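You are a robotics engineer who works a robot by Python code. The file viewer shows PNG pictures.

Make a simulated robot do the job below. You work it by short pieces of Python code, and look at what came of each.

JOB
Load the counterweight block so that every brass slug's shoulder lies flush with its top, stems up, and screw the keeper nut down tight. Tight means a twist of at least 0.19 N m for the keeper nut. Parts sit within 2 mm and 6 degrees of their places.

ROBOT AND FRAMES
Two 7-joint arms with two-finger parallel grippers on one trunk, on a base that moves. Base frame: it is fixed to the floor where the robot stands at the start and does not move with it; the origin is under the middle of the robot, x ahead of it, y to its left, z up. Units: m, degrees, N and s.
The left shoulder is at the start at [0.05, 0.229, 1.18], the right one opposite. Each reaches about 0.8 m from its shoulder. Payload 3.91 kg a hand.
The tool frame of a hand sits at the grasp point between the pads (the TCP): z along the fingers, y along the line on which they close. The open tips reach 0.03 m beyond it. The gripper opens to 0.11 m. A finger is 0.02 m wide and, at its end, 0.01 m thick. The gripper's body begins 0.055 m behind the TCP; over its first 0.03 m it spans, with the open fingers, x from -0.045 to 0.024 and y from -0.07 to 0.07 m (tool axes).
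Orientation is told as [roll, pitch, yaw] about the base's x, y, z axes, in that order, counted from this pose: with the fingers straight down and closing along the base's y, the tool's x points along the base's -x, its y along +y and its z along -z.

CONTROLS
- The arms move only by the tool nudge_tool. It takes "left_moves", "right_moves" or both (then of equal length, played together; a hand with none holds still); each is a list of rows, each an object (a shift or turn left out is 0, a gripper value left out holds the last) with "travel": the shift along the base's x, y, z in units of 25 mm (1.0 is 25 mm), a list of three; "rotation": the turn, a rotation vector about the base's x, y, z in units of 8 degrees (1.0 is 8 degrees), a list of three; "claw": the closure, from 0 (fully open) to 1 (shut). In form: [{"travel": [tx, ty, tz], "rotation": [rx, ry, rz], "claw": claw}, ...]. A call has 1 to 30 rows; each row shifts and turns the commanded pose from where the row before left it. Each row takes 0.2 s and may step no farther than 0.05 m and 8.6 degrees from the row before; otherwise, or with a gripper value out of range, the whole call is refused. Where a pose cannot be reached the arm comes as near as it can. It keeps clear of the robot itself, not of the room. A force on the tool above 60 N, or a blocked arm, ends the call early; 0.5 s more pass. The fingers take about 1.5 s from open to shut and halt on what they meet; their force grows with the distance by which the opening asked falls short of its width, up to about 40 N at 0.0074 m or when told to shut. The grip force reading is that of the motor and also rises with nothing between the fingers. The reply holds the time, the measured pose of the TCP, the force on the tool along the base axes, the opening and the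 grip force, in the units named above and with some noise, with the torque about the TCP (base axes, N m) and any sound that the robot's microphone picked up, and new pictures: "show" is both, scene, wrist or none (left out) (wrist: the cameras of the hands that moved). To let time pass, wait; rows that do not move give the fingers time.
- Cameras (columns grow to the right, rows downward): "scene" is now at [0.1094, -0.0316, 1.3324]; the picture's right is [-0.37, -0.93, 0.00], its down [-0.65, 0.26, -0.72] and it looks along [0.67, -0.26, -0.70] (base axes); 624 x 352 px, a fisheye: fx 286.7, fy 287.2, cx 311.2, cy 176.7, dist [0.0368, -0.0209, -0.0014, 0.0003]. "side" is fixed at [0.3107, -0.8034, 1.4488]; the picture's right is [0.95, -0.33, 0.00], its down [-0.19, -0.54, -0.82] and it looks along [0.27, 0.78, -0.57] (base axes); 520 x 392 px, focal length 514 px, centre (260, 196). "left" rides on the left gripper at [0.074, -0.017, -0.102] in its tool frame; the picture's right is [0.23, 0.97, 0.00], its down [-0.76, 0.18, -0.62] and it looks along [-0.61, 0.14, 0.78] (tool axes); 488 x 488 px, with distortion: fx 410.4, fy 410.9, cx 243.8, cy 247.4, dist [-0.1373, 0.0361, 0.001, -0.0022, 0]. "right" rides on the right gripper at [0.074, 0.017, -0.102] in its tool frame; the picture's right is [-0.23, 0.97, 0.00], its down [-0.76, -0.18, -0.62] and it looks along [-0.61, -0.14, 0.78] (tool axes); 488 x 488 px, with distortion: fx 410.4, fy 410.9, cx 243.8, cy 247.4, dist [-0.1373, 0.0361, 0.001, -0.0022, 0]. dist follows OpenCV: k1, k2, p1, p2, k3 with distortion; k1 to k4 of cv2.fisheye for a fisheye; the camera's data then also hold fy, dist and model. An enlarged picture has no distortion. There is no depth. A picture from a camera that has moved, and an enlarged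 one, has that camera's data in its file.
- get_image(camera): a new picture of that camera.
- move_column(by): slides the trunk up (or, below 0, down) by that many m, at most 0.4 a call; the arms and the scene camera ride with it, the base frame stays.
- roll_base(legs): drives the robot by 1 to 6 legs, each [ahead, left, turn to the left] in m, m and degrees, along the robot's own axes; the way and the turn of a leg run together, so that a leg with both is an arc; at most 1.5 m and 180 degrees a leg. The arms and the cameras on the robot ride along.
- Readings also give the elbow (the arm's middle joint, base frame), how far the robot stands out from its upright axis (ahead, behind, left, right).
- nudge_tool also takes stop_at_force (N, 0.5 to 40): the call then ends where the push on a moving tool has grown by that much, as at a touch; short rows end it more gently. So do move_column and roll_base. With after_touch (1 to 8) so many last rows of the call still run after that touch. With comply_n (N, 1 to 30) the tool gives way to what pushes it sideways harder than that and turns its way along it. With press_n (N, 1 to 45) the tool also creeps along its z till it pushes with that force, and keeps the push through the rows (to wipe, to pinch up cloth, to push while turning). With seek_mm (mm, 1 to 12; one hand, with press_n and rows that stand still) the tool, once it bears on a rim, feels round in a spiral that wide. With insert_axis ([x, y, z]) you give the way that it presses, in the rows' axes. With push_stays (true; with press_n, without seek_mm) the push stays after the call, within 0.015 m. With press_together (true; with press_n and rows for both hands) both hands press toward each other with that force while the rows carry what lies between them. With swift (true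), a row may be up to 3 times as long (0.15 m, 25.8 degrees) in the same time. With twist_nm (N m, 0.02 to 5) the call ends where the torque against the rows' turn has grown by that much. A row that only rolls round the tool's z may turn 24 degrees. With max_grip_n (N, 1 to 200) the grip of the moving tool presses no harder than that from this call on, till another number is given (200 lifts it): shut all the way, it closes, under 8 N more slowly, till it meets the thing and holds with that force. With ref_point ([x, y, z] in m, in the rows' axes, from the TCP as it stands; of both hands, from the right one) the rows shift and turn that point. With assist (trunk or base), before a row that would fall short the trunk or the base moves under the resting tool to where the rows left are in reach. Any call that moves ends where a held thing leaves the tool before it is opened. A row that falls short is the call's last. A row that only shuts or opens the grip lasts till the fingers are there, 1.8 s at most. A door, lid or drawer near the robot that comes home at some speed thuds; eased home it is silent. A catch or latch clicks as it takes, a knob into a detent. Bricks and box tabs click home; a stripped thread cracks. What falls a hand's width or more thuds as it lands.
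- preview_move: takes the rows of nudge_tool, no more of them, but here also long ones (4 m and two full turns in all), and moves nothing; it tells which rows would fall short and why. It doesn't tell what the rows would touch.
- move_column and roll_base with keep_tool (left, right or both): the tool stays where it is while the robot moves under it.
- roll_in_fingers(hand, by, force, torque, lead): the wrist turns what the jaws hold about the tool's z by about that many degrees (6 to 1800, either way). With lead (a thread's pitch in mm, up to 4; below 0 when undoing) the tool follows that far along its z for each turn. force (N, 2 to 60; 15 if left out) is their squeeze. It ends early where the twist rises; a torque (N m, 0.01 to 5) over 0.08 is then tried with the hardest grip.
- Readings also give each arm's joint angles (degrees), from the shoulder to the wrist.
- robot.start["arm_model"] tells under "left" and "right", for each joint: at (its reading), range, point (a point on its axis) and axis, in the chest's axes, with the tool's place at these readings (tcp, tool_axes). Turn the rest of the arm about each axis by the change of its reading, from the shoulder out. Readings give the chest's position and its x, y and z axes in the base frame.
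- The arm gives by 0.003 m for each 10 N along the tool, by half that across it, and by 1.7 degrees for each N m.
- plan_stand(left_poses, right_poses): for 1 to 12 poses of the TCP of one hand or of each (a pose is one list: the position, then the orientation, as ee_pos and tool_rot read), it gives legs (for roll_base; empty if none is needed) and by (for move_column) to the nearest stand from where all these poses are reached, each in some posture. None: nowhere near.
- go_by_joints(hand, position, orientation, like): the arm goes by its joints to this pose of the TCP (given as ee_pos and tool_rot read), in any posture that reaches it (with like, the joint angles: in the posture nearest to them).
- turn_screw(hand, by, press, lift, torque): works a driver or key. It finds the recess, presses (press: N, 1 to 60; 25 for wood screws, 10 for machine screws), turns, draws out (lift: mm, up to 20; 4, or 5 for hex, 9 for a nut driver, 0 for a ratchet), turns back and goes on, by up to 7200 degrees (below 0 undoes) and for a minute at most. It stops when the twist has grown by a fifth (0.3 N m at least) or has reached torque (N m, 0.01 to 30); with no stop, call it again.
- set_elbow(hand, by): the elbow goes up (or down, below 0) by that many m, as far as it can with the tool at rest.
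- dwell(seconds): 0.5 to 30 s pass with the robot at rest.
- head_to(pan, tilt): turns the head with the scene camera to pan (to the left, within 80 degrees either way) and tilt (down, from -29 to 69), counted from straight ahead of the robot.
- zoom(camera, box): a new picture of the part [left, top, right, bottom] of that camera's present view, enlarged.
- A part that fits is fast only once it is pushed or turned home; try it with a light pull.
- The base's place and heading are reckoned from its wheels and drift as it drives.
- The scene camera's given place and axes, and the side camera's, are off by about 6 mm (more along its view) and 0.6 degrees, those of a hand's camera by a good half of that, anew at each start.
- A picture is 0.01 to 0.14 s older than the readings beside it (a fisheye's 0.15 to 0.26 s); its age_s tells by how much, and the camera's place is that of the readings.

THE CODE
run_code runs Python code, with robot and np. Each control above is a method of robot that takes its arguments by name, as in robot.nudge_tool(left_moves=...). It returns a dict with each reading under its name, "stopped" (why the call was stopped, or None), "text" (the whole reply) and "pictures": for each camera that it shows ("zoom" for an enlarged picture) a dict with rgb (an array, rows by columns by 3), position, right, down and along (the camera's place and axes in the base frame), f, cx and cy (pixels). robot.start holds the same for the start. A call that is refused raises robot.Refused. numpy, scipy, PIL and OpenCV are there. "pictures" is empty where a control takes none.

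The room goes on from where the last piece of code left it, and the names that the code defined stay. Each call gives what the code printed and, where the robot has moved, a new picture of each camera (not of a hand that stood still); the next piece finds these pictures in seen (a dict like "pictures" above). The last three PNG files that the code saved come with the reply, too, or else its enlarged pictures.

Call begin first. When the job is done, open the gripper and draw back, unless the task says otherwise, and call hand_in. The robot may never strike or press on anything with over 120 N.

Request:
begin()

```text
The code runs in /workdir/runs/start0.
clock: 0.0
left_ee_pos: [0.4126, -0.062, 1.1162]
left_tool_rot: [0.0, -0.1, 0.0]
left_wrist_force: [0.3, 0.4, 0.0]
left_ft_torque: [0.04, -0.01, 0.0]
left_grip_width: 0.1101
left_grasp_force: 0.1
left_joint angles: [110.9, 3.9, -92.0, 83.7, -69.2, 91.7, -100.2]
left_elbow: [0.3389, 0.2308, 1.2892]
right_ee_pos: [0.3402, -0.3399, 1.1921]
right_tool_rot: [0.0, 0.0, -0.1]
right_wrist_force: [0.1, -0.3, -0.1]
right_ft_torque: [0.0, -0.02, 0.01]
right_grip_width: 0.1098
right_grasp_force: 0.0
right_joint angles: [-3.6, 122.4, 24.7, 112.9, -52.6, 93.6, -147.6]
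right_elbow: [0.0802, -0.4865, 1.3509]
trunk travel left (down, up): [-0.4, 0.103]
robot x, y, heading: [-0.0003, -0.0005, -0.0]
stands out: [0.457, 0.295, 0.295, 0.561]
chest position: [0.0008, 0.001, 1.1793]
chest axes: [[1.0, 0.0, 0.0], [0.0, 1.0, 0.0], [0.0, 0.0, 1.0]]
head pan, tilt: [-21.5, 44.2]
at 0 s; pictures: scene, right, left, side
```

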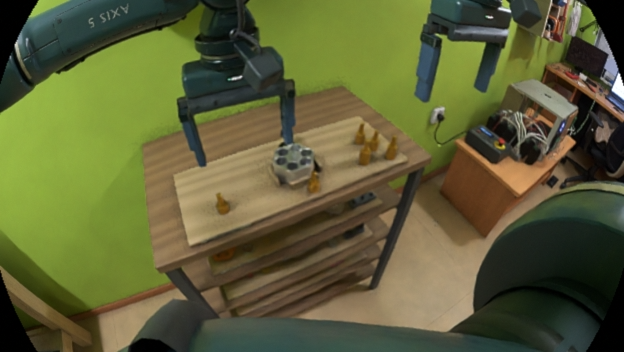

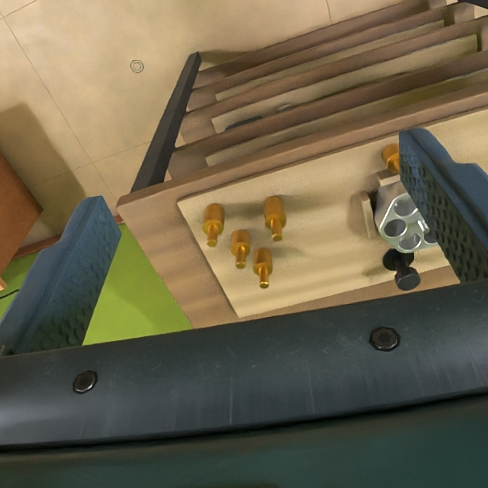

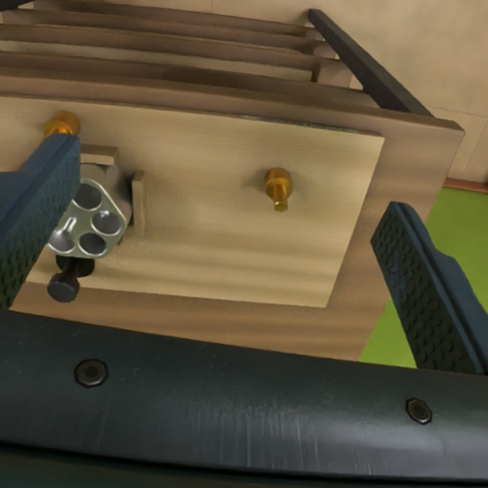

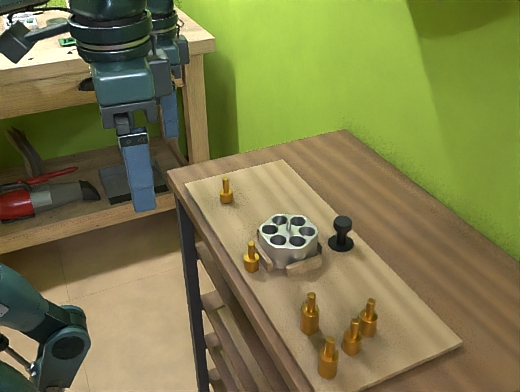

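```python
print(robot.start.keys())
for k,v in robot.start['pictures'].items():
    print(k,{a:(b if a!='rgb' else b.shape) for a,b in v.items()})
print(robot.start['arm_model'])
r=robot.zoom(camera='side',box=[200,160,400,310])
r=robot.zoom(camera='side',box=[260,270,420,390])
r=robot.zoom(camera='scene',box=[200,100,420,224])
```

```text
dict_keys(['stopped', 'text', 'clock', 'left_ee_pos', 'left_tool_rot', 'left_wrist_force', 'left_ft_torque', 'left_grip_width', 'left_grasp_force', 'left_joint angles', 'left_elbow', 'right_ee_pos', 'right_tool_rot', 'right_wrist_force', 'right_ft_torque', 'right_grip_width', 'right_grasp_force', 'right_joint angles', 'right_elbow', 'trunk travel left (down, up)', 'robot x, y, heading', 'stands out', 'chest position', 'chest axes', 'head pan, tilt', 'pictures', 'arm_model'])
scene {'position': array([ 0.1094, -0.0316,  1.3324]), 'right': array([-0.3668, -0.9303,  0.    ]), 'down': array([-0.6485,  0.2557, -0.717 ]), 'along': array([ 0.667 , -0.263 , -0.6971]), 'f': 286.7, 'cx': 311.2, 'cy': 176.7, 'fy': 287.2, 'dist': array([ 0.0368, -0.0209, -0.0014,  0.0003]), 'model': 'fisheye', 'age_s': 0.204, 'rgb': (352, 624, 3)}
right {'position': array([ 0.2662, -0.3207,  1.2945]), 'right': array([2.269e-01, 9.739e-01, 7.000e-04]), 'down': array([ 0.7622, -0.178 ,  0.6224]), 'along': array([ 0.6064, -0.1407, -0.7827]), 'f': 410.4, 'cx': 243.8, 'cy': 247.4, 'fy': 410.9, 'dist': array([-0.1373,  0.0361,  0.001 , -0.0022,  0.    ]), 'model': 'radial', 'age_s': 0.04, 'rgb': (488, 488, 3)}
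left {'position': array([ 0.338 , -0.0801,  1.2179]), 'right': array([-2.289e-01,  9.735e-01, -2.000e-04]), 'down': array([0.7607, 0.1789, 0.624 ]), 'along': array([ 0.6075,  0.1428, -0.7815]), 'f': 410.4, 'cx': 243.8, 'cy': 247.4, 'fy': 410.9, 'dist': array([-0.1373,  0.0361,  0.001 , -0.0022,  0.    ]), 'model': 'radial', 'age_s': 0.04, 'rgb': (488, 488, 3)}
side {'position': array([ 0.3107, -0.8034,  1.4488]), 'right': array([ 0.9452, -0.3264,  0.    ]), 'down': array([-0.1864, -0.5397, -0.8209]), 'along': array([ 0.268,  0.776, -0.571]), 'f': 514.4, 'cx': 260.0, 'cy': 196.0, 'age_s': 0.033, 'rgb': (392, 520, 3)}
{'left': {'at': [110.87, 3.85, -92.0, 83.71, -69.24, 91.73, -100.17], 'range': [[-66.0, 170.0], [-23.0, 147.0], [-147.0, 147.0], [2.0, 144.0], [-164.0, 164.0], [-115.0, 115.0], [-172.0, 172.0]], 'point': [[0.05, 0.1646, 0.0], [0.05, 0.229, 0.0], [0.1367, 0.2352, 0.0331], [0.3405, 0.2299, 0.11], [0.3759, 0.139, 0.12], [0.4119, -0.0617, 0.1262], [0.4119, -0.0617, 0.0712]], 'axis': [[0.0, -1.0, 0.0], [-0.3562, 0.0, 0.9344], [-0.9323, -0.0671, -0.3554], [0.3538, 0.0348, -0.9347], [-0.1769, 0.9838, -0.0304], [0.9842, 0.177, 0.0], [0.0, 0.0002, 1.0]], 'slides': [False, False, False, False, False, False, False], 'tcp': [0.4119, -0.0618, -0.0638], 'tool_axes': [[-1.0, -0.0003, 0.0], [-0.0003, 1.0, -0.0002], [0.0, -0.0002, -1.0]]}, 'right': {'at': [-3.64, 122.35, 24.68, 112.9, -52.59, 93.62, -147.6], 'range': [[-66.0, 170.0], [-23.0, 147.0], [-147.0, 147.0], [2.0, 144.0], [-164.0, 164.0], [-115.0, 115.0], [-172.0, 172.0]], 'point': [[0.05, -0.1646, 0.0], [0.05, -0.229, 0.0], [0.0532, -0.3076, 0.0497], [0.0791, -0.4864, 0.1714], [0.1679, -0.4489, 0.1897], [0.3398, -0.3399, 0.2026], [0.3398, -0.3399, 0.1476]], 'axis': [[0.0, -1.0, 0.0], [-0.998, 0.0, 0.0634], [0.0339, -0.8448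, 0.534], [-0.368, 0.4862, 0.7926], [0.8428, 0.5345, 0.0634], [-0.5356, 0.8445, -0.0002], [0.0003, 0.0, -1.0]], 'slides': [False, False, False, False, False, False, False], 'tcp': [0.3399, -0.3399, 0.0126], 'tool_axes': [[-1.0, 0.0003, -0.0003], [0.0003, 1.0, 0.0], [0.0003, 0.0, -1.0]]}}
at 0 s; pictures: 002_zoom.png, 003_zoom.png, 004_zoom.png
```

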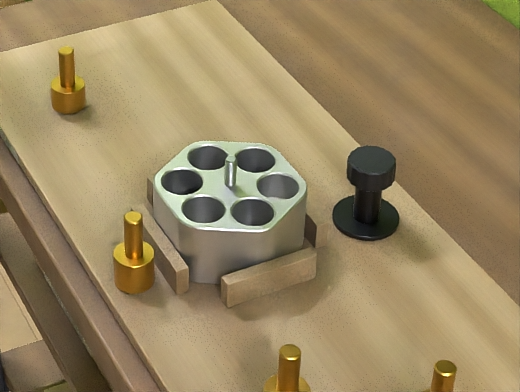

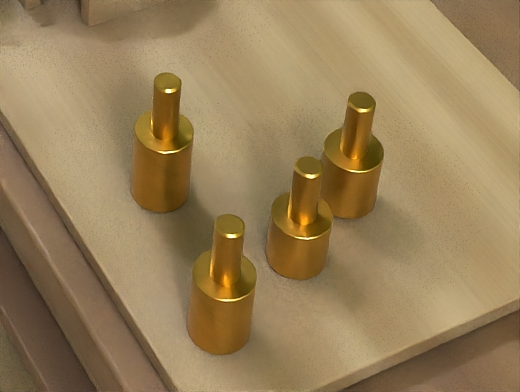

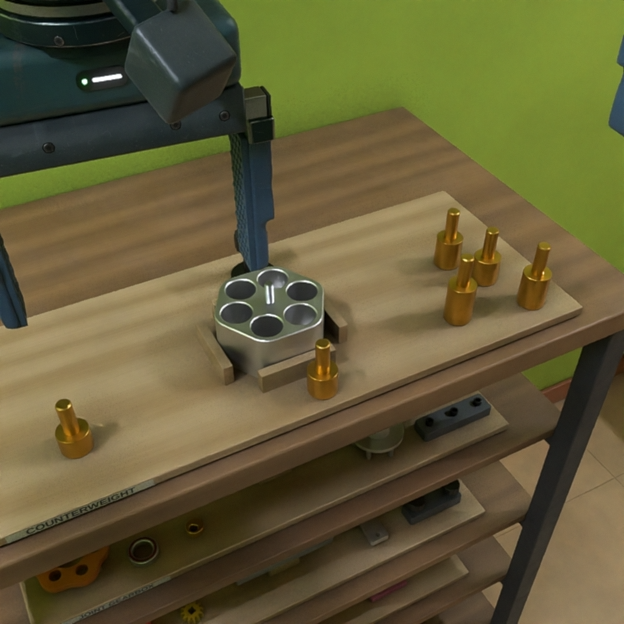

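```python
import cv2, numpy as np
from PIL import Image
def K(c): return np.array([[c['f'],0,c['cx']],[0,c.get('fy',c['f']),c['cy']],[0,0,1.]])
def Rm(c): return np.array([c['right'],c['down'],c['along']])
def ray(c,u,v):
    p=np.array([[[u,v]]],float)
    m=c.get('model')
    if m=='fisheye': x=cv2.fisheye.undistortPoints(p,K(c),np.array(c['dist'],float))[0,0]
    elif m=='radial': x=cv2.undistortPointsIter(p,K(c),np.array(c['dist'],float),None,None,(3,50,1e-9))[0,0]
    else: x=np.array([(u-c['cx'])/c['f'],(v-c['cy'])/c.get('fy',c['f'])])
    d=Rm(c).T@np.array([x[0],x[1],1.]); return np.array(c['position']),d/np.linalg.norm(d)
def proj(c,P):
    P=np.atleast_2d(np.array(P,float)); X=(P-c['position'])@Rm(c).T
    m=c.get('model')
    if m=='fisheye': return cv2.fisheye.projectPoints(X[None],np.zeros(3),np.zeros(3),K(c),np.array(c['dist'],float))[0][0]
    if m=='radial': return cv2.projectPoints(X,np.zeros(3),np.zeros(3),K(c),np.array(c['dist'],float))[0][:,0]
    return np.c_[c['cx']+c['f']*X[:,0]/X[:,2],c['cy']+c.get('fy',c['f'])*X[:,1]/X[:,2]]
def tri(rays):
    A=np.zeros((3,3));b=np.zeros(3)
    for o,d in rays:
        M=np.eye(3)-np.outer(d,d);A+=M;b+=M@o
    P=np.linalg.solve(A,b)
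    return P,[round(float(np.linalg.norm(np.cross(P-o,d))),4) for o,d in rays]
def onz(c,u,v,z):
    o,d=ray(c,u,v); return o+d*(z-o[2])/d[2]
np.set_printoptions(precision=4,suppress=True)
S=robot.start['pictures']
pts={'A':dict(side=(226,179),left=(281,206),scene=(219,194)),
'B':dict(side=(251,241),scene=(315,173)),
'C':dict(side=(311,294),right=(277,237),scene=(367,143)),
'D':dict(side=(330,338),right=(212,242),scene=(394,138)),
'E':dict(side=(355,320),right=(241,264),scene=(377,132)),
'F':dict(side=(371,300),right=(264,284),scene=(362,124)),
'nut':dict(side=(343,221),right=(407,279),left=(63,288)),
'stud':dict(side=(289,220),left=(72,222)),
}
for k,v in pts.items():
    print(k,*tri([ray(S[c],*uv) for c,uv in v.items()]))
print('board corner',*tri([ray(S['side'],185,184),ray(S['left'],384,137),ray(S['scene'],189,245)]))
print('board corner',*tri([ray(S['side'],462,345),ray(S['right'],240,317),ray(S['scene'],359,117)]))
```

```text
A [ 0.5213 -0.001   0.9169] [0.0038, 0.0032, 0.0065]
B [ 0.5063 -0.1982  0.9215] [0.0028, 0.0028]
C [ 0.5452 -0.3454  0.9303] [0.0018, 0.0027, 0.0044]
D [ 0.5393 -0.42    0.9273] [0.0031, 0.0036, 0.0067]
E [ 0.5856 -0.3984  0.9198] [0.0018, 0.0039, 0.0053]
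F [ 0.6221 -0.3762  0.924 ] [0.0023, 0.0048, 0.007]
nut [ 0.6668 -0.1955  0.9148] [0.003, 0.0056, 0.0029]
stud [ 0.5739 -0.1808  0.9285] [0.0034, 0.0034]
board corner [0.4565 0.0848 0.8658] [0.0041, 0.0039, 0.0074]
board corner [ 0.7429 -0.44    0.8586] [0.005, 0.004, 0.0071]
at 0 s; pictures: none, as the robot has not moved
```

```python
from scipy.spatial.transform import Rotation as Rot
R0=np.diag([-1.,1,-1])
def rpy2R(r): return Rot.from_euler('xyz',r,degrees=True).as_matrix()@R0
def R2rpy(R): return Rot.from_matrix(R@R0.T).as_euler('xyz',degrees=True)
st=dict(robot.start)
def upd(r):
    for k,v in r.items():
        if k not in('pictures',): st[k]=v
    return r
def pos(h): return np.array(st[h+'_ee_pos'],float)
def rot(h): return rpy2R(st[h+'_tool_rot'])
def brief(h,r=None):
    r=r or st
    print(h,'t',r.get('clock'),'p',r.get(h+'_ee_pos'),'r',r.get(h+'_tool_rot'),'F',r.get(h+'_wrist_force'),'T',r.get(h+'_ft_torque'),'w',r.get(h+'_grip_width'),'g',r.get(h+'_grasp_force'),'stop',r.get('stopped'))
def rows_to(h,p=None,rpy=None,step=0.03,astep=7.5,claw=None,R=None):
    dp=np.zeros(3) if p is None else np.array(p,float)-pos(h)
    if rpy is not None: R=rpy2R(rpy)
    rv=np.zeros(3) if R is None else Rot.from_matrix(R@rot(h).T).as_rotvec(degrees=True)
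    n=int(max(1,np.ceil(np.linalg.norm(dp)/step),np.ceil(np.linalg.norm(rv)/astep)))
    rows=[{'travel':list(map(float,dp/n/0.025)),'rotation':list(map(float,rv/n/8))} for i in range(n)]
    if claw is not None:
        for x in rows: x['claw']=float(claw)
    return rows
def nud(h,rows,**kw):
    r=upd(robot.nudge_tool(**{h+'_moves':rows},**kw)); return r
def go(h,p=None,rpy=None,step=0.03,astep=7.5,claw=None,R=None,quiet=False,**kw):
    rows=rows_to(h,p,rpy,step,astep,claw,R)
    while rows:
        r=nud(h,rows[:30],**kw); rows=rows[30:]
        if r['stopped']: break
    if not quiet or r['stopped']: brief(h)
    return r
print(robot.preview_move(left_moves=rows_to('left',[0.40,0.22,1.13],[0,0,0]))['text'])
r=go('left',[0.40,0.22,1.13],[0,0,0])
print(r['text'])
rows=rows_to('right',[0.53,-0.21,1.04],[0,20,0])
print(robot.preview_move(right_moves=rows)['text'])
```

```text
every row is in reach
left t 2.5 p [0.3983, 0.22, 1.1302] r [-0.1, -0.1, 0.0] F [0.0, 0.1, 0.1] T [0.0, 0.03, 0.02] w 0.1101 g 0.0 stop None
clock: 2.5
left_ee_pos: [0.3983, 0.22, 1.1302]
left_tool_rot: [-0.1, -0.1, 0.0]
left_wrist_force: [0.0, 0.1, 0.1]
left_ft_torque: [0.0, 0.03, 0.02]
left_grip_width: 0.1101
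left_grasp_force: 0.0
left_joint angles: [112.5, 53.2, -90.8, 111.6, -70.8, 100.8, -119.9]
left_elbow: [0.2325, 0.4647, 1.2584]
right_ee_pos: [0.3402, -0.34, 1.192]
right_tool_rot: [0.0, 0.0, -0.1]
right_wrist_force: [-0.3, -0.2, -0.4]
right_ft_torque: [0.03, -0.03, -0.02]
right_grip_width: 0.1098
right_grasp_force: 0.0
right_joint angles: [-3.6, 122.3, 24.7, 112.9, -52.6, 93.6, -147.6]
right_elbow: [0.0802, -0.4865, 1.3509]
left joints allow a turn about the tool's z of: [50.0, -310.0]
trunk travel left (down, up): [-0.4, 0.103]
robot x, y, heading: [-0.0003, -0.0005, -0.0]
stands out: [0.445, 0.295, 0.526, 0.561]
chest position: [0.0009, 0.0008, 1.1792]
chest axes: [[1.0, 0.0, -0.0001], [0.0, 1.0, 0.0002], [0.0001, -0.0002, 1.0]]
head pan, tilt: [-21.5, 44.2]
right hand would fall short: row 9, 10 (row 9: joint 1, 2 at its end (1 is at the shoulder); short by 0.014 m and 1.0 degrees; another posture of the arm reaches the last pose; with assist the robot looks for a place from which the rows are in reach)
at 2 s; pictures: scene, left, side
```

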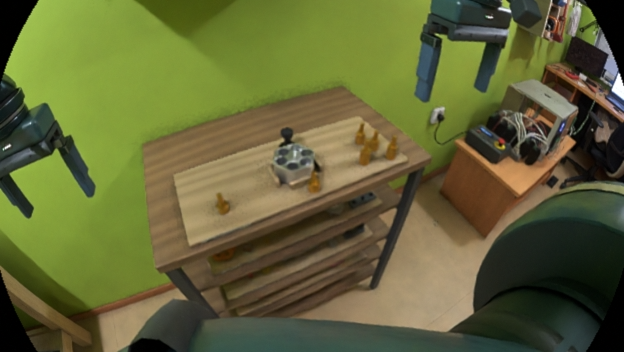

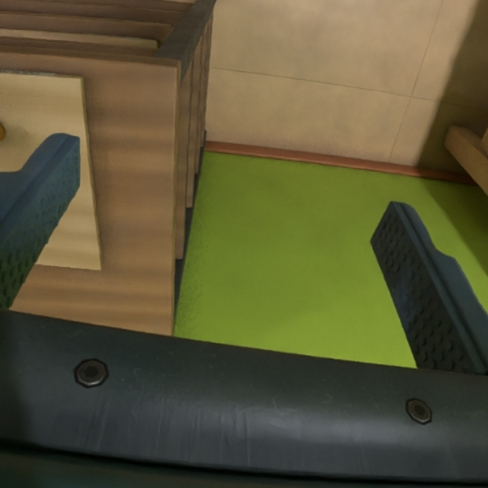

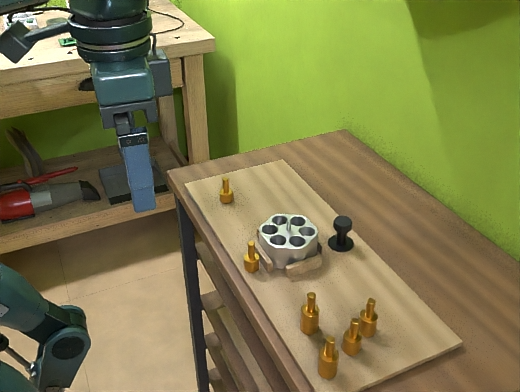

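```python
for p,r_ in [([0.53,-0.21,1.04],[0,0,0]),([0.60,-0.2,1.02],[0,20,0]),([0.574,-0.18,0.93],[0,0,0]),([0.52,0,0.90],[0,0,0]),([0.667,-0.195,0.90],[0,0,0]),([0.62,-0.38,0.90],[0,0,0])]:
    print(p,r_,robot.preview_move(right_moves=rows_to('right',p,r_))['text'])
print(robot.plan_stand(right_poses=[[0.6,-0.2,1.02,0,20,0],[0.52,0,0.9,0,0,0],[0.667,-0.195,0.9,0,0,0],[0.62,-0.38,0.9,0,0,0]])['text'])
```

```text
[0.53, -0.21, 1.04] [0, 0, 0] every row is in reach
[0.6, -0.2, 1.02] [0, 20, 0] right hand would fall short: row 9, 10, 11, 12 (row 9: joint 1, 2 at its end (1 is at the shoulder); short by 0.019 m and 1.0 degrees; no clear posture reaches the last pose from here; it does with the base 0.1 m ahead and 0.0 to the left; it does with the tool turned by [0.0, -15.0, 0.0] degrees about the base axes; with assist the robot looks for a place from which the rows are in reach)
[0.574, -0.18, 0.93] [0, 0, 0] right hand would fall short: row 11, 12, 13 (row 11: joint 1, 2 at its end (1 is at the shoulder); short by 0.021 m and 0.0 degrees; another posture of the arm reaches the last pose; with assist the robot looks for a place from which the rows are in reach)
[0.52, 0, 0.9] [0, 0, 0] right hand would fall short: row 11, 12, 13, 14, 15, 16, 17 (row 11: joint 1, 2 at its end (1 is at the shoulder); short by 0.02 m and 0.0 degrees; another posture of the arm reaches the last pose; with assist the robot looks for a place from which the rows are in reach)
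[0.667, -0.195, 0.9] [0, 0, 0] right hand would fall short: row 11, 12, 13, 14, 15, 16 (row 11: joint 1, 2 at its end (1 is at the shoulder); short by 0.016 m and 0.0 degrees; no clear posture reaches the last pose from here; it does with the base 0.1 m ahead and 0.0 to the left; it does with the tool turned by [21.0, -21.0, 0.0] degrees about the base axes; with assist the robot looks for a place from which the rows are in reach)
[0.62, -0.38, 0.9] [0, 0, 0] right hand would fall short: row 12, 13, 14 (row 12: joint 1, 2, 7 at its end (1 is at the shoulder); short by 0.014 m and 0.0 degrees; another posture of the arm reaches the last pose; with assist the robot looks for a place from which the rows are in reach)
legs: [[0.15, 0.0, 0.0]]
by: 0.0
at 2 s; pictures: scene, side
```

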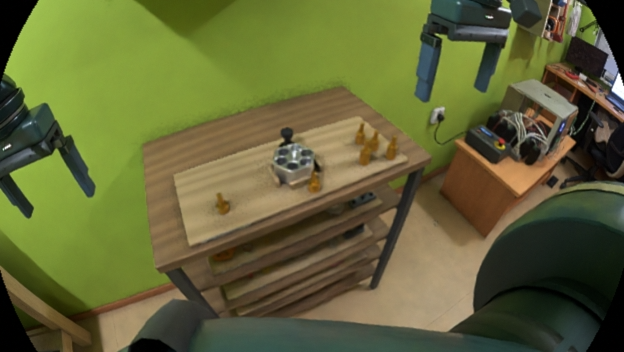

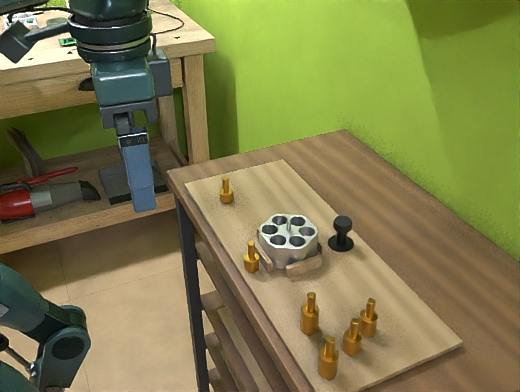

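```python
print(*tri([ray(S['side'],167,170),ray(S['left'],465,128),ray(S['scene'],158,270)]))
print(*tri([ray(S['right'],118,203),ray(S['scene'],431,157)]))
print(*tri([ray(S['right'],197,53),ray(S['scene'],375,290)]))
print(onz(S['left'],316,10,0), onz(S['right'],197,53,0))
r=upd(robot.head_to(pan=-10,tilt=69))
Image.fromarray(r['pictures']['scene']['rgb']).resize((1248,704)).save('a.png')
```

```text
[0.4299 0.1628 0.8552] [0.0003, 0.0029, 0.0027]
[ 0.498  -0.5293  0.8703] [0.0066, 0.0066]
[ 0.5012 -0.5115  0.0584] [0.0, 0.0]
[0.4438 0.1455 0.    ] [ 0.5123 -0.5205  0.    ]
at 4 s; pictures: scene, side, a.png
```

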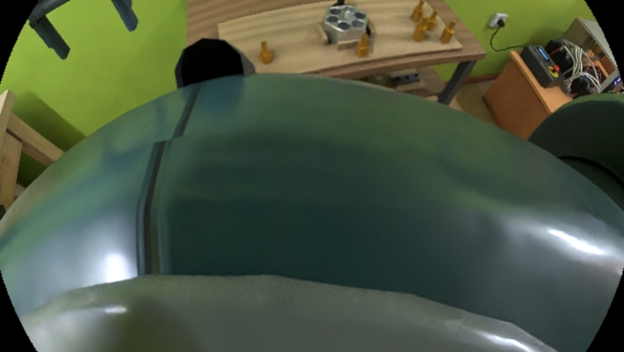

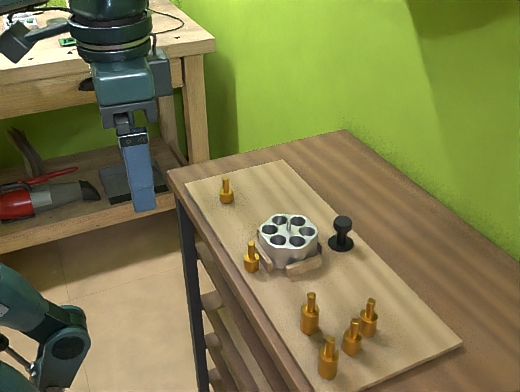

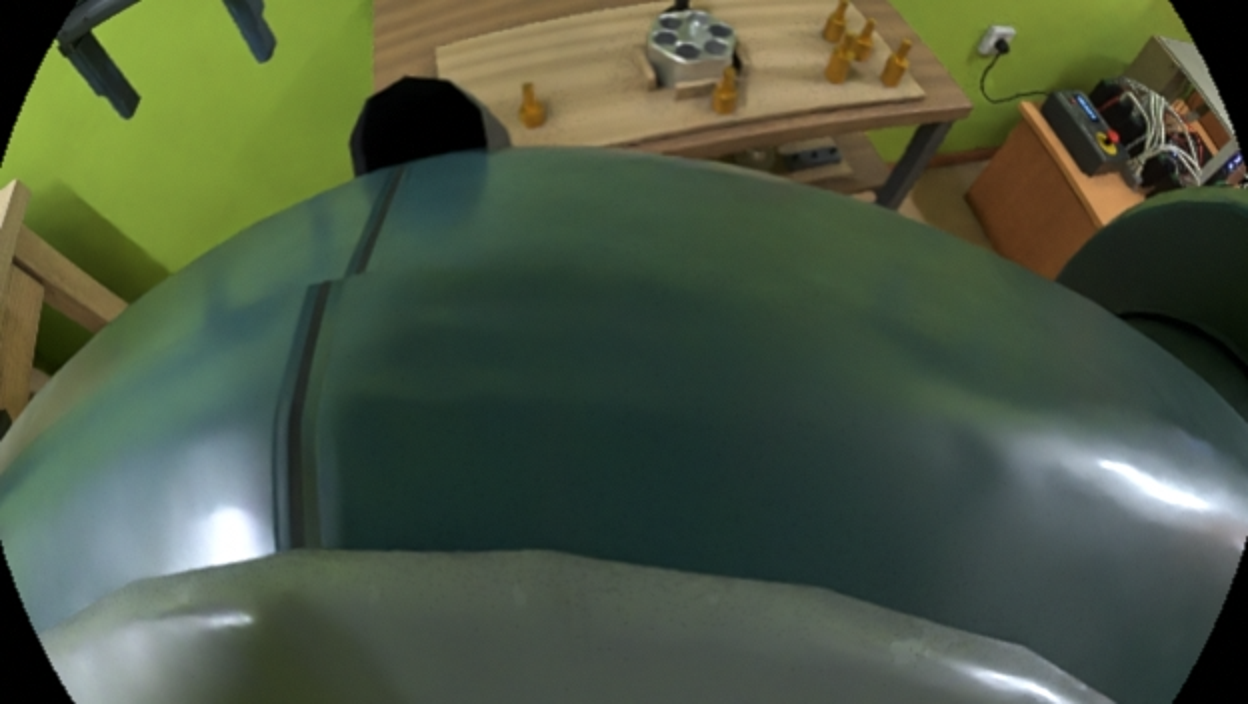

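```python
r=upd(robot.roll_base(legs=[[0.10,0,0]],stop_at_force=15))
print(r['text'])
r=upd(robot.head_to(pan=-25,tilt=45))
for p,r_ in [([0.60,-0.2,1.02],[0,20,0]),([0.574,-0.18,0.93],[0,0,0]),([0.52,0,0.90],[0,0,0]),([0.667,-0.195,0.90],[0,0,0]),([0.62,-0.38,0.90],[0,0,0])]:
    print(p,r_,robot.preview_move(right_moves=rows_to('right',p,r_))['text'])
```

```text
clock: 6.3
left_ee_pos: [0.4995, 0.2202, 1.1296]
left_tool_rot: [0.0, -0.1, 0.0]
left_wrist_force: [-1.6, 0.3, -0.3]
left_ft_torque: [0.0, -0.05, 0.0]
left_grip_width: 0.1101
left_grasp_force: 0.0
left_joint angles: [112.5, 53.1, -90.8, 111.5, -70.9, 100.9, -119.8]
left_elbow: [0.3393, 0.4631, 1.2572]
right_ee_pos: [0.4422, -0.3391, 1.1922]
right_tool_rot: [0.0, 0.0, -0.1]
right_wrist_force: [0.8, -0.3, 0.7]
right_ft_torque: [0.03, 0.03, -0.03]
right_grip_width: 0.1098
right_grasp_force: 0.1
right_joint angles: [-3.6, 122.4, 24.7, 112.9, -52.6, 93.6, -147.6]
right_elbow: [0.1797, -0.4867, 1.3494]
trunk travel left (down, up): [-0.4, 0.103]
robot x, y, heading: [0.1019, -0.0001, -0.1]
stands out: [0.446, 0.295, 0.526, 0.561]
chest position: [0.1016, -0.0, 1.18]
chest axes: [[1.0, -0.0003, -0.0002], [0.0003, 1.0, 0.0], [0.0002, 0.0, 1.0]]
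head pan, tilt: [-10.0, 68.7]
[0.6, -0.2, 1.02] [0, 20, 0] right hand would fall short: row 10 (row 10: joint 1, 2 at its end (1 is at the shoulder); short by 0.027 m and 2.0 degrees; another posture of the arm reaches the last pose; with assist the robot looks for a place from which the rows are in reach)
[0.574, -0.18, 0.93] [0, 0, 0] right hand would fall short: row 12 (row 12: joint 1, 2 at its end (1 is at the shoulder); short by 0.009 m and 0.0 degrees; another posture of the arm reaches the last pose; with assist the robot looks for a place from which the rows are in reach)
[0.52, 0, 0.9] [0, 0, 0] right hand would fall short: row 11, 12, 13, 14, 15, 16 (row 11: joint 1, 2 at its end (1 is at the shoulder); short by 0.009 m and 0.0 degrees; another posture of the arm reaches the last pose; with assist the robot looks for a place from which the rows are in reach)
[0.667, -0.195, 0.9] [0, 0, 0] right hand would fall short: row 12, 13, 14 (row 12: joint 1, 2 at its end (1 is at the shoulder); short by 0.022 m and 0.0 degrees; another posture of the arm reaches the last pose; with assist the robot looks for a place from which the rows are in reach)
[0.62, -0.38, 0.9] [0, 0, 0] every row is in reach
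at 8 s; pictures: scene, right, left, side
```

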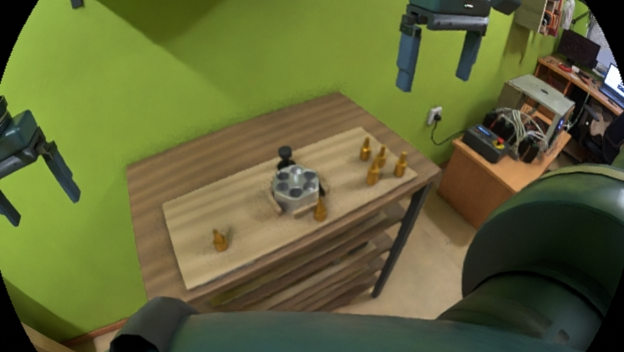

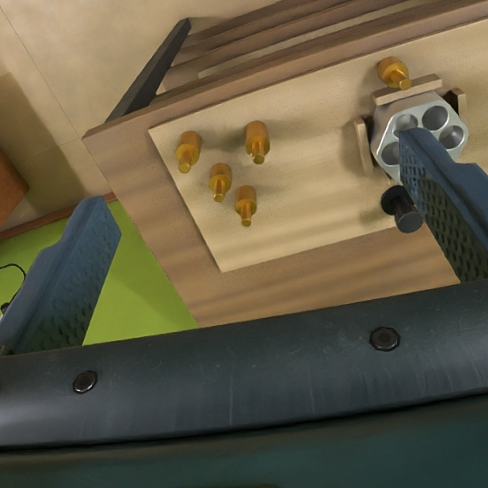

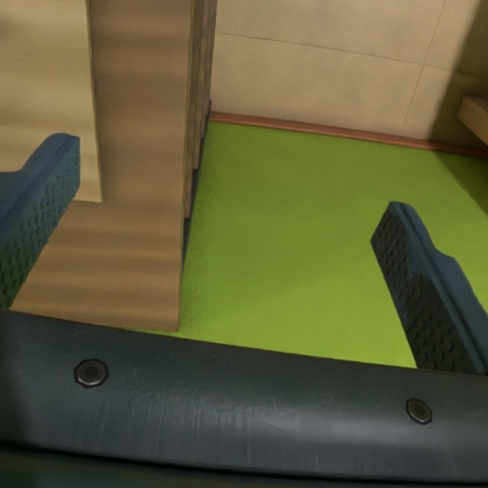

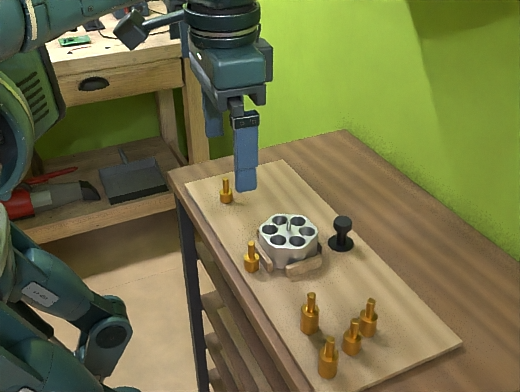

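```python
r=upd(robot.go_by_joints(hand='right',position=[0.52,-0.25,1.15],orientation=[0,0,0],like=[105,45,-85,105,-70,98,-120]))
print(r['text'])
for p,r_ in [([0.60,-0.2,1.02],[0,20,0]),([0.574,-0.18,0.93],[0,0,0]),([0.52,0,0.90],[0,0,0]),([0.667,-0.195,0.90],[0,0,0]),([0.62,-0.38,0.90],[0,0,0])]:
    print(p,r_,robot.preview_move(right_moves=rows_to('right',p,r_))['text'])
```

```text
clock: 12.1
left_ee_pos: [0.4991, 0.2202, 1.1299]
left_tool_rot: [0.0, -0.1, 0.0]
left_wrist_force: [0.7, -0.3, -0.3]
left_ft_torque: [-0.02, -0.05, -0.01]
left_grip_width: 0.1101
left_grasp_force: 0.0
left_joint angles: [112.9, 53.0, -90.9, 111.4, -70.6, 101.0, -119.9]
left_elbow: [0.337, 0.4676, 1.2585]
right_ee_pos: [0.5207, -0.2494, 1.1501]
right_tool_rot: [-0.1, -0.1, -0.1]
right_wrist_force: [-0.4, 0.1, -1.0]
right_ft_torque: [0.05, -0.02, 0.0]
right_grip_width: 0.1098
right_grasp_force: 0.0
right_joint angles: [116.1, 54.2, -93.0, 104.9, -70.5, 103.5, -127.4]
right_elbow: [0.3293, -0.4688, 1.2615]
trunk travel left (down, up): [-0.4, 0.103]
robot x, y, heading: [0.1017, -0.0001, -0.1]
stands out: [0.467, 0.295, 0.526, 0.532]
chest position: [0.101, -0.0003, 1.1777]
chest axes: [[1.0, -0.0003, 0.0001], [0.0003, 1.0, 0.0001], [-0.0001, -0.0001, 1.0]]
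head pan, tilt: [-24.9, 45.0]
[0.6, -0.2, 1.02] [0, 20, 0] every row is in reach
[0.574, -0.18, 0.93] [0, 0, 0] every row is in reach
[0.52, 0, 0.9] [0, 0, 0] every row is in reach
[0.667, -0.195, 0.9] [0, 0, 0] every row is in reach
[0.62, -0.38, 0.9] [0, 0, 0] every row is in reach
at 12 s; pictures: scene, right, side
```

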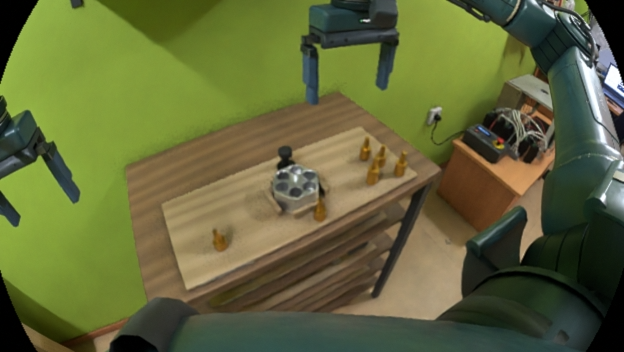

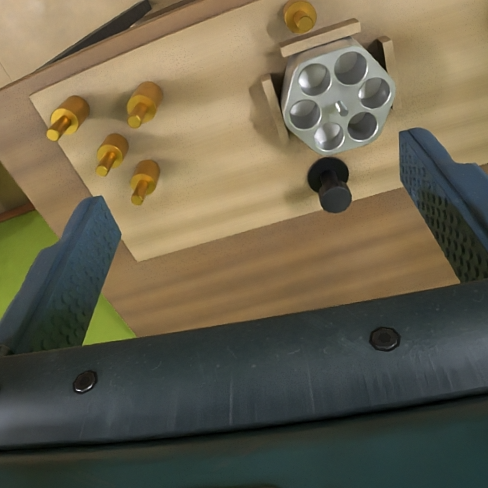

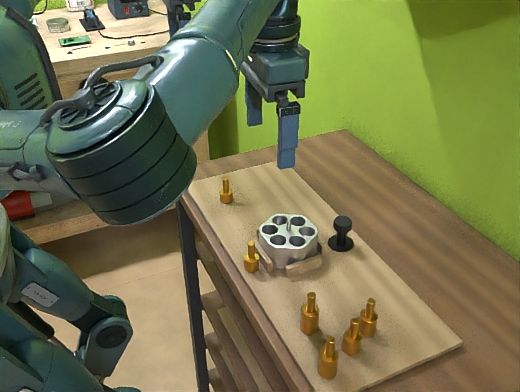

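```python
views={}
def snap(name,cam='right',save=True):
    c=robot.get_image(camera=cam)['pictures'][cam]; views[name]=c
    return c
def zoomat(name,P,half,cam='right',c=None):
    c=c or robot.get_image(camera=cam)['pictures'][cam]
    u,v=proj(c,P)[0]; H,W=c['rgb'].shape[:2]
    hv=half*H/W if cam=='side' else half
    u=min(max(u,half),W-half); v=min(max(v,hv),H-hv)
    r=robot.zoom(camera=cam,box=[int(round(u-half)),int(round(v-hv)),int(round(u+half)),int(round(v+hv))])
    z=r['pictures']['zoom']; views[name]=z
    return z
r=go('right',[0.60,-0.195,1.0],[0,20,0])
c=snap('top1')
z=zoomat('top1z',[0.574,-0.18,0.905],110,c=c)
print({a:b for a,b in z.items() if a!='rgb'},z['rgb'].shape)
```

```text
right t 13.7 p [0.5994, -0.1947, 1.0001] r [0.1, 20.1, 0.1] F [0.0, 0.2, -0.5] T [0.03, 0.03, -0.04] w 0.1098 g 0.1 stop None
{'position': array([ 0.5648, -0.1773,  1.1208]), 'right': array([ 0.2111,  0.9746, -0.0748]), 'down': array([ 0.9296, -0.1765,  0.3233]), 'along': array([ 0.302 , -0.1378, -0.9433]), 'f': 852.6, 'cx': 175.0, 'cy': 507.5, 'age_s': 0.048} (488, 488, 3)
at 14 s; pictures: scene, right, side, 036_zoom.png
```

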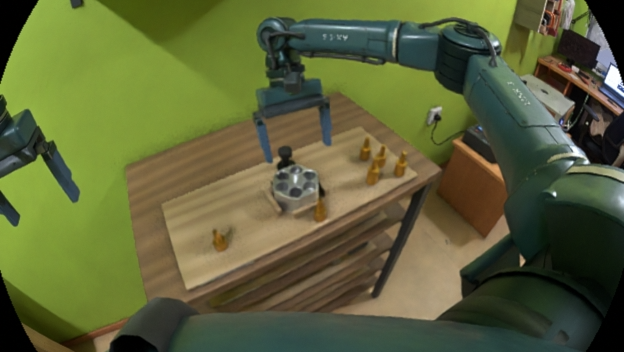

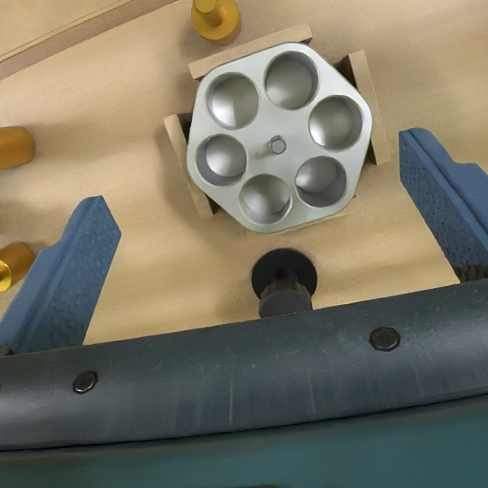

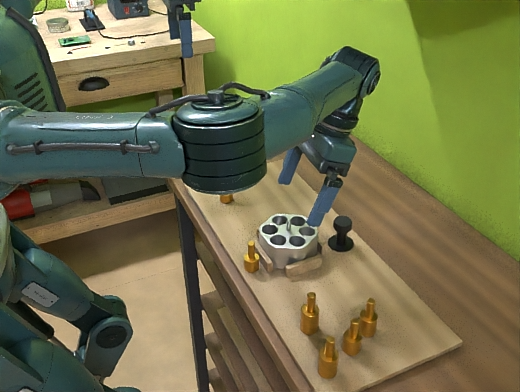

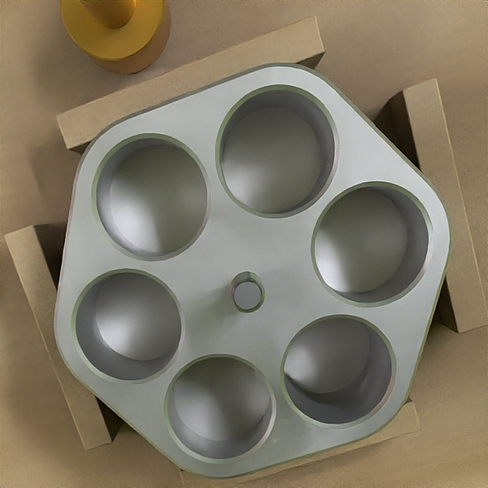

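```python
BC=np.array([0.574,-0.18,0.905])
camoff={'right':np.array([0.074,0.017,-0.102]),'left':np.array([0.074,-0.017,-0.102])}
def look_pose(P,rpy,dist,h='right',uv=(262,150)):
    R=rpy2R(rpy)
    s=1 if h=='right' else -1
    Rc=np.array([[-0.23*s,0.97,0],[-0.76,-0.18*s,-0.62],[-0.61,-0.14*s,0.78]])
    d=Rc.T@np.array([(uv[0]-243.8)/410.4,(uv[1]-247.4)/410.4,1]); d/=np.linalg.norm(d)
    return np.array(P)-R@d*dist-R@camoff[h]
for nm,rp in [('b1',[0,0,0]),('b2',[0,0,-70]),('b3',[0,0,40])]:
    p=look_pose(BC,rp,0.215); print(p)
    r=go('right',p,rp)
    c=snap(nm); z=zoomat(nm+'z',BC,110,c=c)
```

```text
[ 0.556  -0.1856  0.997 ]
right t 14.8 p [0.5556, -0.187, 0.9972] r [0.0, -0.1, 0.1] F [-0.1, 0.6, -0.6] T [-0.02, 0.0, 0.0] w 0.1098 g 0.1 stop None
[ 0.5625 -0.165   0.997 ]
right t 17.1 p [0.5637, -0.165, 0.9971] r [0.3, 0.1, -70.1] F [-0.6, 0.2, -0.2] T [-0.02, 0.02, 0.01] w 0.1098 g 0.1 stop None
[ 0.5638 -0.1959  0.997 ]
right t 20.4 p [0.5618, -0.1953, 0.9975] r [0.1, 0.0, 39.9] F [0.5, 0.0, -0.8] T [0.01, -0.01, -0.03] w 0.1098 g 0.0 stop None
at 20 s; pictures: scene, right, side, 040_zoom.png, 043_zoom.png, 046_zoom.png
```

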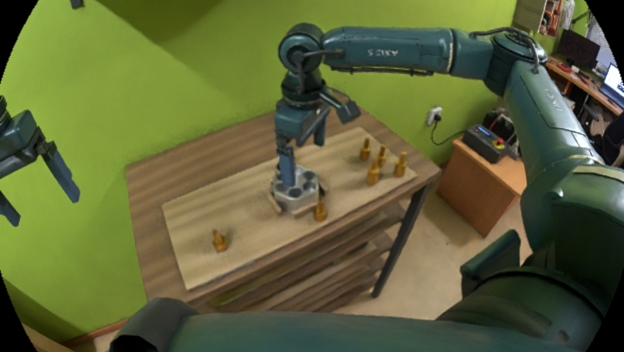

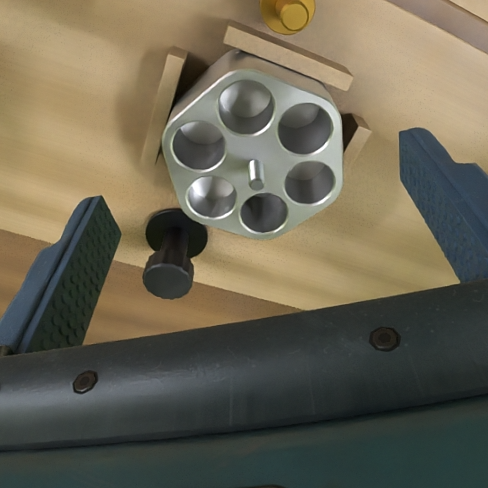

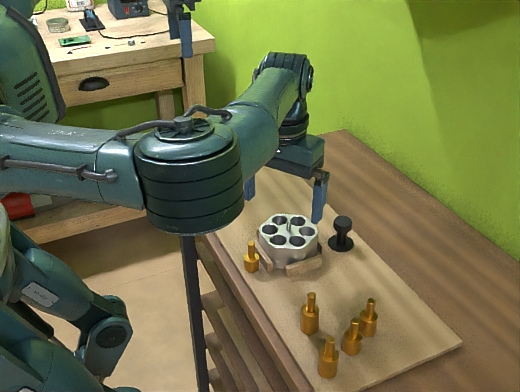

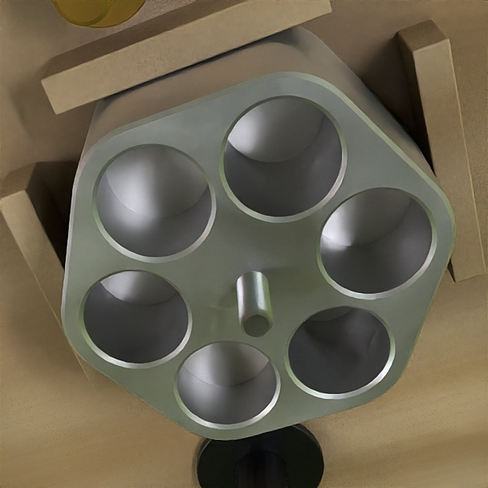

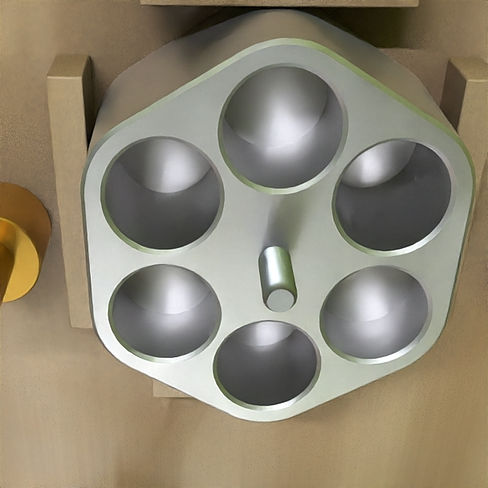

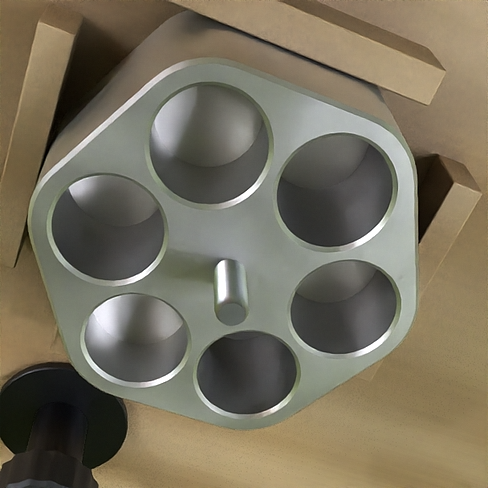

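```python
from scipy.optimize import least_squares
obs={'top1z':[(277,151),(372,243),(337,370),(221,408),(127,326),(152,197),(247,294)],
'b1z':[(284,158),(377,242),(339,352),(227,385),(135,318),(154,202),(257,325)],
'b2z':[(162,193),(283,128),(394,195),(375,315),(267,365),(164,313),(281,299)],
'b3z':[(336,191),(345,307),(247,374),(136,340),(107,229),(210,145),(230,313)]}
def corr(c,e):
    c=dict(c); R=Rm(c); 
    u,s,vt=np.linalg.svd(R); R=u@vt
    c['position']=np.array(c['position'])+R.T@e[:3]
    R2=Rot.from_rotvec(e[3:6]).as_matrix()@R
    c['right'],c['down'],c['along']=R2
    return c
def model(x):
    a=x[4]-np.arange(6)*np.pi/3
    P=np.c_[x[0]+x[3]*np.cos(a),x[1]+x[3]*np.sin(a),np.full(6,x[2])]
    return np.vstack([P,[x[0],x[1],x[2]+x[5]]])
def res(x):
    out=[(proj(corr(views[k],x[6:12]),model(x))-np.array(v)).ravel()/1.5 for k,v in obs.items()]
    return np.concatenate(out+[x[6:9]/0.004,x[9:12]/0.006])
x0=np.r_[0.574,-0.18,0.905,0.032,np.radians(155),0.02,np.zeros(6)]
s=least_squares(res,x0,x_scale=0.001); X=s.x
print(X,np.degrees(X[4]),np.sqrt(np.mean(s.fun**2))*1.5)
print(np.sqrt(np.diag(np.linalg.inv(s.jac.T@s.jac))))
print(model(X)); print(s.fun[:56].reshape(4,14)*1.5)
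```

```text
[ 0.5815 -0.181   0.9056  0.0319  2.7318  0.0218 -0.002   0.0025 -0.0052
 -0.0014 -0.0013  0.0032] 156.5233755522275 2.0378297440491275
[0.0001 0.0001 0.0007 0.0004 0.0061 0.0006 0.001  0.0014 0.003  0.0047
 0.0047 0.0052]
[[ 0.5522 -0.1683  0.9056]
 [ 0.5779 -0.1493  0.9056]
 [ 0.6071 -0.162   0.9056]
 [ 0.6108 -0.1937  0.9056]
 [ 0.5851 -0.2127  0.9056]
 [ 0.5559 -0.2     0.9056]
 [ 0.5815 -0.181   0.9274]]
[[-0.1859 -0.015  -0.1441  0.8841  0.7859  1.2193 -1.7554  0.2406  0.5471
  -0.0571 -1.0442 -0.5058  0.0617 -0.6922]
 [-3.5149 -4.1206 -2.4934 -3.38   -0.8824 -3.5492 -1.8752 -3.6742 -1.5506
  -3.4232 -2.4485 -3.8214 -2.9104 -4.0517]
 [ 1.5944  2.0218  1.0622 -0.113   1.3931  1.4864  2.5835 -0.6761  1.4768
   0.3816  1.9539  0.2001  1.197   0.7549]
 [ 0.2165  3.6438  0.1345  4.5586  0.7345  2.8274  0.5406  1.8758  1.5687
   1.9069  0.115   2.6789  2.8824  3.3012]]
at 20 s; pictures: none, as the robot has not moved
```

```python
from scipy.ndimage import map_coordinates, gaussian_filter
import matplotlib; matplotlib.use('Agg'); import matplotlib.pyplot as plt
M=model(X)
def local(k):
    c=corr(views[k],X[6:12])
    def f(t):
        c2=dict(c); c2['position']=c['position']+t
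        return np.r_[(proj(c2,M)-np.array(obs[k])).ravel(),t/0.002]
    t=least_squares(f,np.zeros(3),x_scale=0.001).x
    c['position']=c['position']+t; return c
L={k:local(k) for k in obs}
th=np.linspace(0,2*np.pi,180,endpoint=False)
def circ(P,r,th=th): return np.c_[P[0]+r*np.cos(th),P[1]+r*np.sin(th),np.full(len(th),P[2])]
def samp(g,uv): return map_coordinates(g,[uv[:,1],uv[:,0]],order=1,mode='nearest')
fig,ax=plt.subplots(2,2,figsize=(13,13))
for a,(k,c) in zip(ax.ravel(),L.items()):
    a.imshow(c['rgb']);a.set_title(k)
    for i in range(6):
        uv=proj(c,circ(M[i],0.0135)); a.plot(*uv[::6].T,'r.',ms=2)
        uv=proj(c,circ(M[i]-[0,0,0.001],0.0125)); a.plot(*uv[::6].T,'y.',ms=2)
        a.text(*proj(c,M[i])[0],str(i),color='c')
plt.tight_layout();plt.savefig('a.png',dpi=85);plt.close()
```

```text
Traceback (most recent call last):
  File "code11", line 3, in <module>
    import matplotlib; matplotlib.use('Agg'); import matplotlib.pyplot as plt
    ^^^^^^^^^^^^^^^^^
ModuleNotFoundError: No module named 'matplotlib'
at 20 s; pictures: none, as the robot has not moved
```

```python
from scipy.ndimage import map_coordinates, gaussian_filter
M=model(X)
def local(k):
    c=corr(views[k],X[6:12])
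    def f(t):
        c2=dict(c); c2['position']=c['position']+t
        return np.r_[(proj(c2,M)-np.array(obs[k])).ravel(),t/0.002]
    t=least_squares(f,np.zeros(3),x_scale=0.001).x
    c['position']=c['position']+t; return c
L={k:local(k) for k in obs}
th=np.linspace(0,2*np.pi,180,endpoint=False)
def circ(P,r,th=th): return np.c_[P[0]+r*np.cos(th),P[1]+r*np.sin(th),np.full(len(th),P[2])]
def samp(g,uv): return map_coordinates(g,[uv[:,1],uv[:,0]],order=1,mode='nearest')
def big(c,s=2): return cv2.resize(np.ascontiguousarray(c['rgb']),None,fx=s,fy=s,interpolation=cv2.INTER_CUBIC)
def dots(im,uv,col,s=2,r=1):
    for u,v in uv: cv2.circle(im,(int(round((u+.5)*s-.5)),int(round((v+.5)*s-.5))),r,col,-1)
ims=[]
for k,c in L.items():
    im=big(c,1.5)
    for i in range(6):
        dots(im,proj(c,circ(M[i],0.0140))[::6],(255,0,0),1.5)
        dots(im,proj(c,circ(M[i]-[0,0,0.001],0.013))[::6],(255,255,0),1.5)
        cv2.putText(im,str(i),tuple((proj(c,M[i])[0]*1.5).astype(int).tolist()),0,0.7,(0,255,255),2)
    ims.append(im)
Image.fromarray(np.vstack([np.hstack(ims[:2]),np.hstack(ims[2:])])).save('a.png')
ds=np.arange(0.010,0.040,0.00025)
for rb in (0.0128,0.0132):
  print('rb',rb)
  for i in range(6):
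    out=[]
    for k,c in L.items():
        g=gaussian_filter(np.log(c['rgb'].astype(float).mean(2)+10),0.8)
        sc=[]
        for d in ds:
            Pc=circ(M[i]-[0,0,d],rb)
            o=c['position']; Q=o+(Pc-o)*((M[i][2]-o[2])/(Pc[:,2:3]-o[2]))
            vis=np.linalg.norm(Q[:,:2]-M[i][:2],axis=1)<rb-0.001
            if vis.sum()<10: sc.append(0); continue
            a=samp(g,proj(c,circ(M[i]-[0,0,d],rb-0.0004)))[vis]; b=samp(g,proj(c,circ(M[i]-[0,0,d],rb+0.0004)))[vis]
            sc.append(np.mean(a-b))
        sc=np.array(sc); out.append((round(ds[sc.argmax()]*1000,1),round(sc.max(),2)))
    print(i,[(float(a),float(b)) for a,b in out])
```

```text
rb 0.0128
0 [(30.5, 0.06), (32.5, 0.14), (33.5, 0.21), (35.5, 0.07)]
1 [(24.8, 0.1), (27.8, 0.03), (24.0, 0.07), (27.3, 0.09)]
2 [(36.8, 0.17), (39.5, 0.13), (38.8, 0.31), (39.3, 0.07)]
3 [(15.8, 0.07), (19.3, 0.05), (10.0, 0.04), (18.3, 0.07)]
4 [(26.3, 0.2), (30.3, 0.15), (31.0, 0.19), (29.0, 0.13)]
5 [(23.3, 0.02), (20.8, 0.06), (22.3, 0.06), (20.5, 0.15)]
rb 0.0132
0 [(34.0, 0.07), (33.8, 0.15), (34.8, 0.2), (36.8, 0.07)]
1 [(27.0, 0.11), (28.5, 0.04), (25.5, 0.06), (28.0, 0.09)]
2 [(39.0, 0.17), (39.8, 0.09), (39.8, 0.3), (39.8, 0.07)]
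3 [(17.8, 0.07), (20.0, 0.05), (10.5, 0.04), (19.0, 0.08)]
4 [(28.3, 0.19), (31.3, 0.15), (31.8, 0.19), (30.3, 0.15)]
5 [(10.0, 0.02), (21.8, 0.07), (23.0, 0.06), (21.8, 0.15)]
at 20 s; pictures: a.png
```

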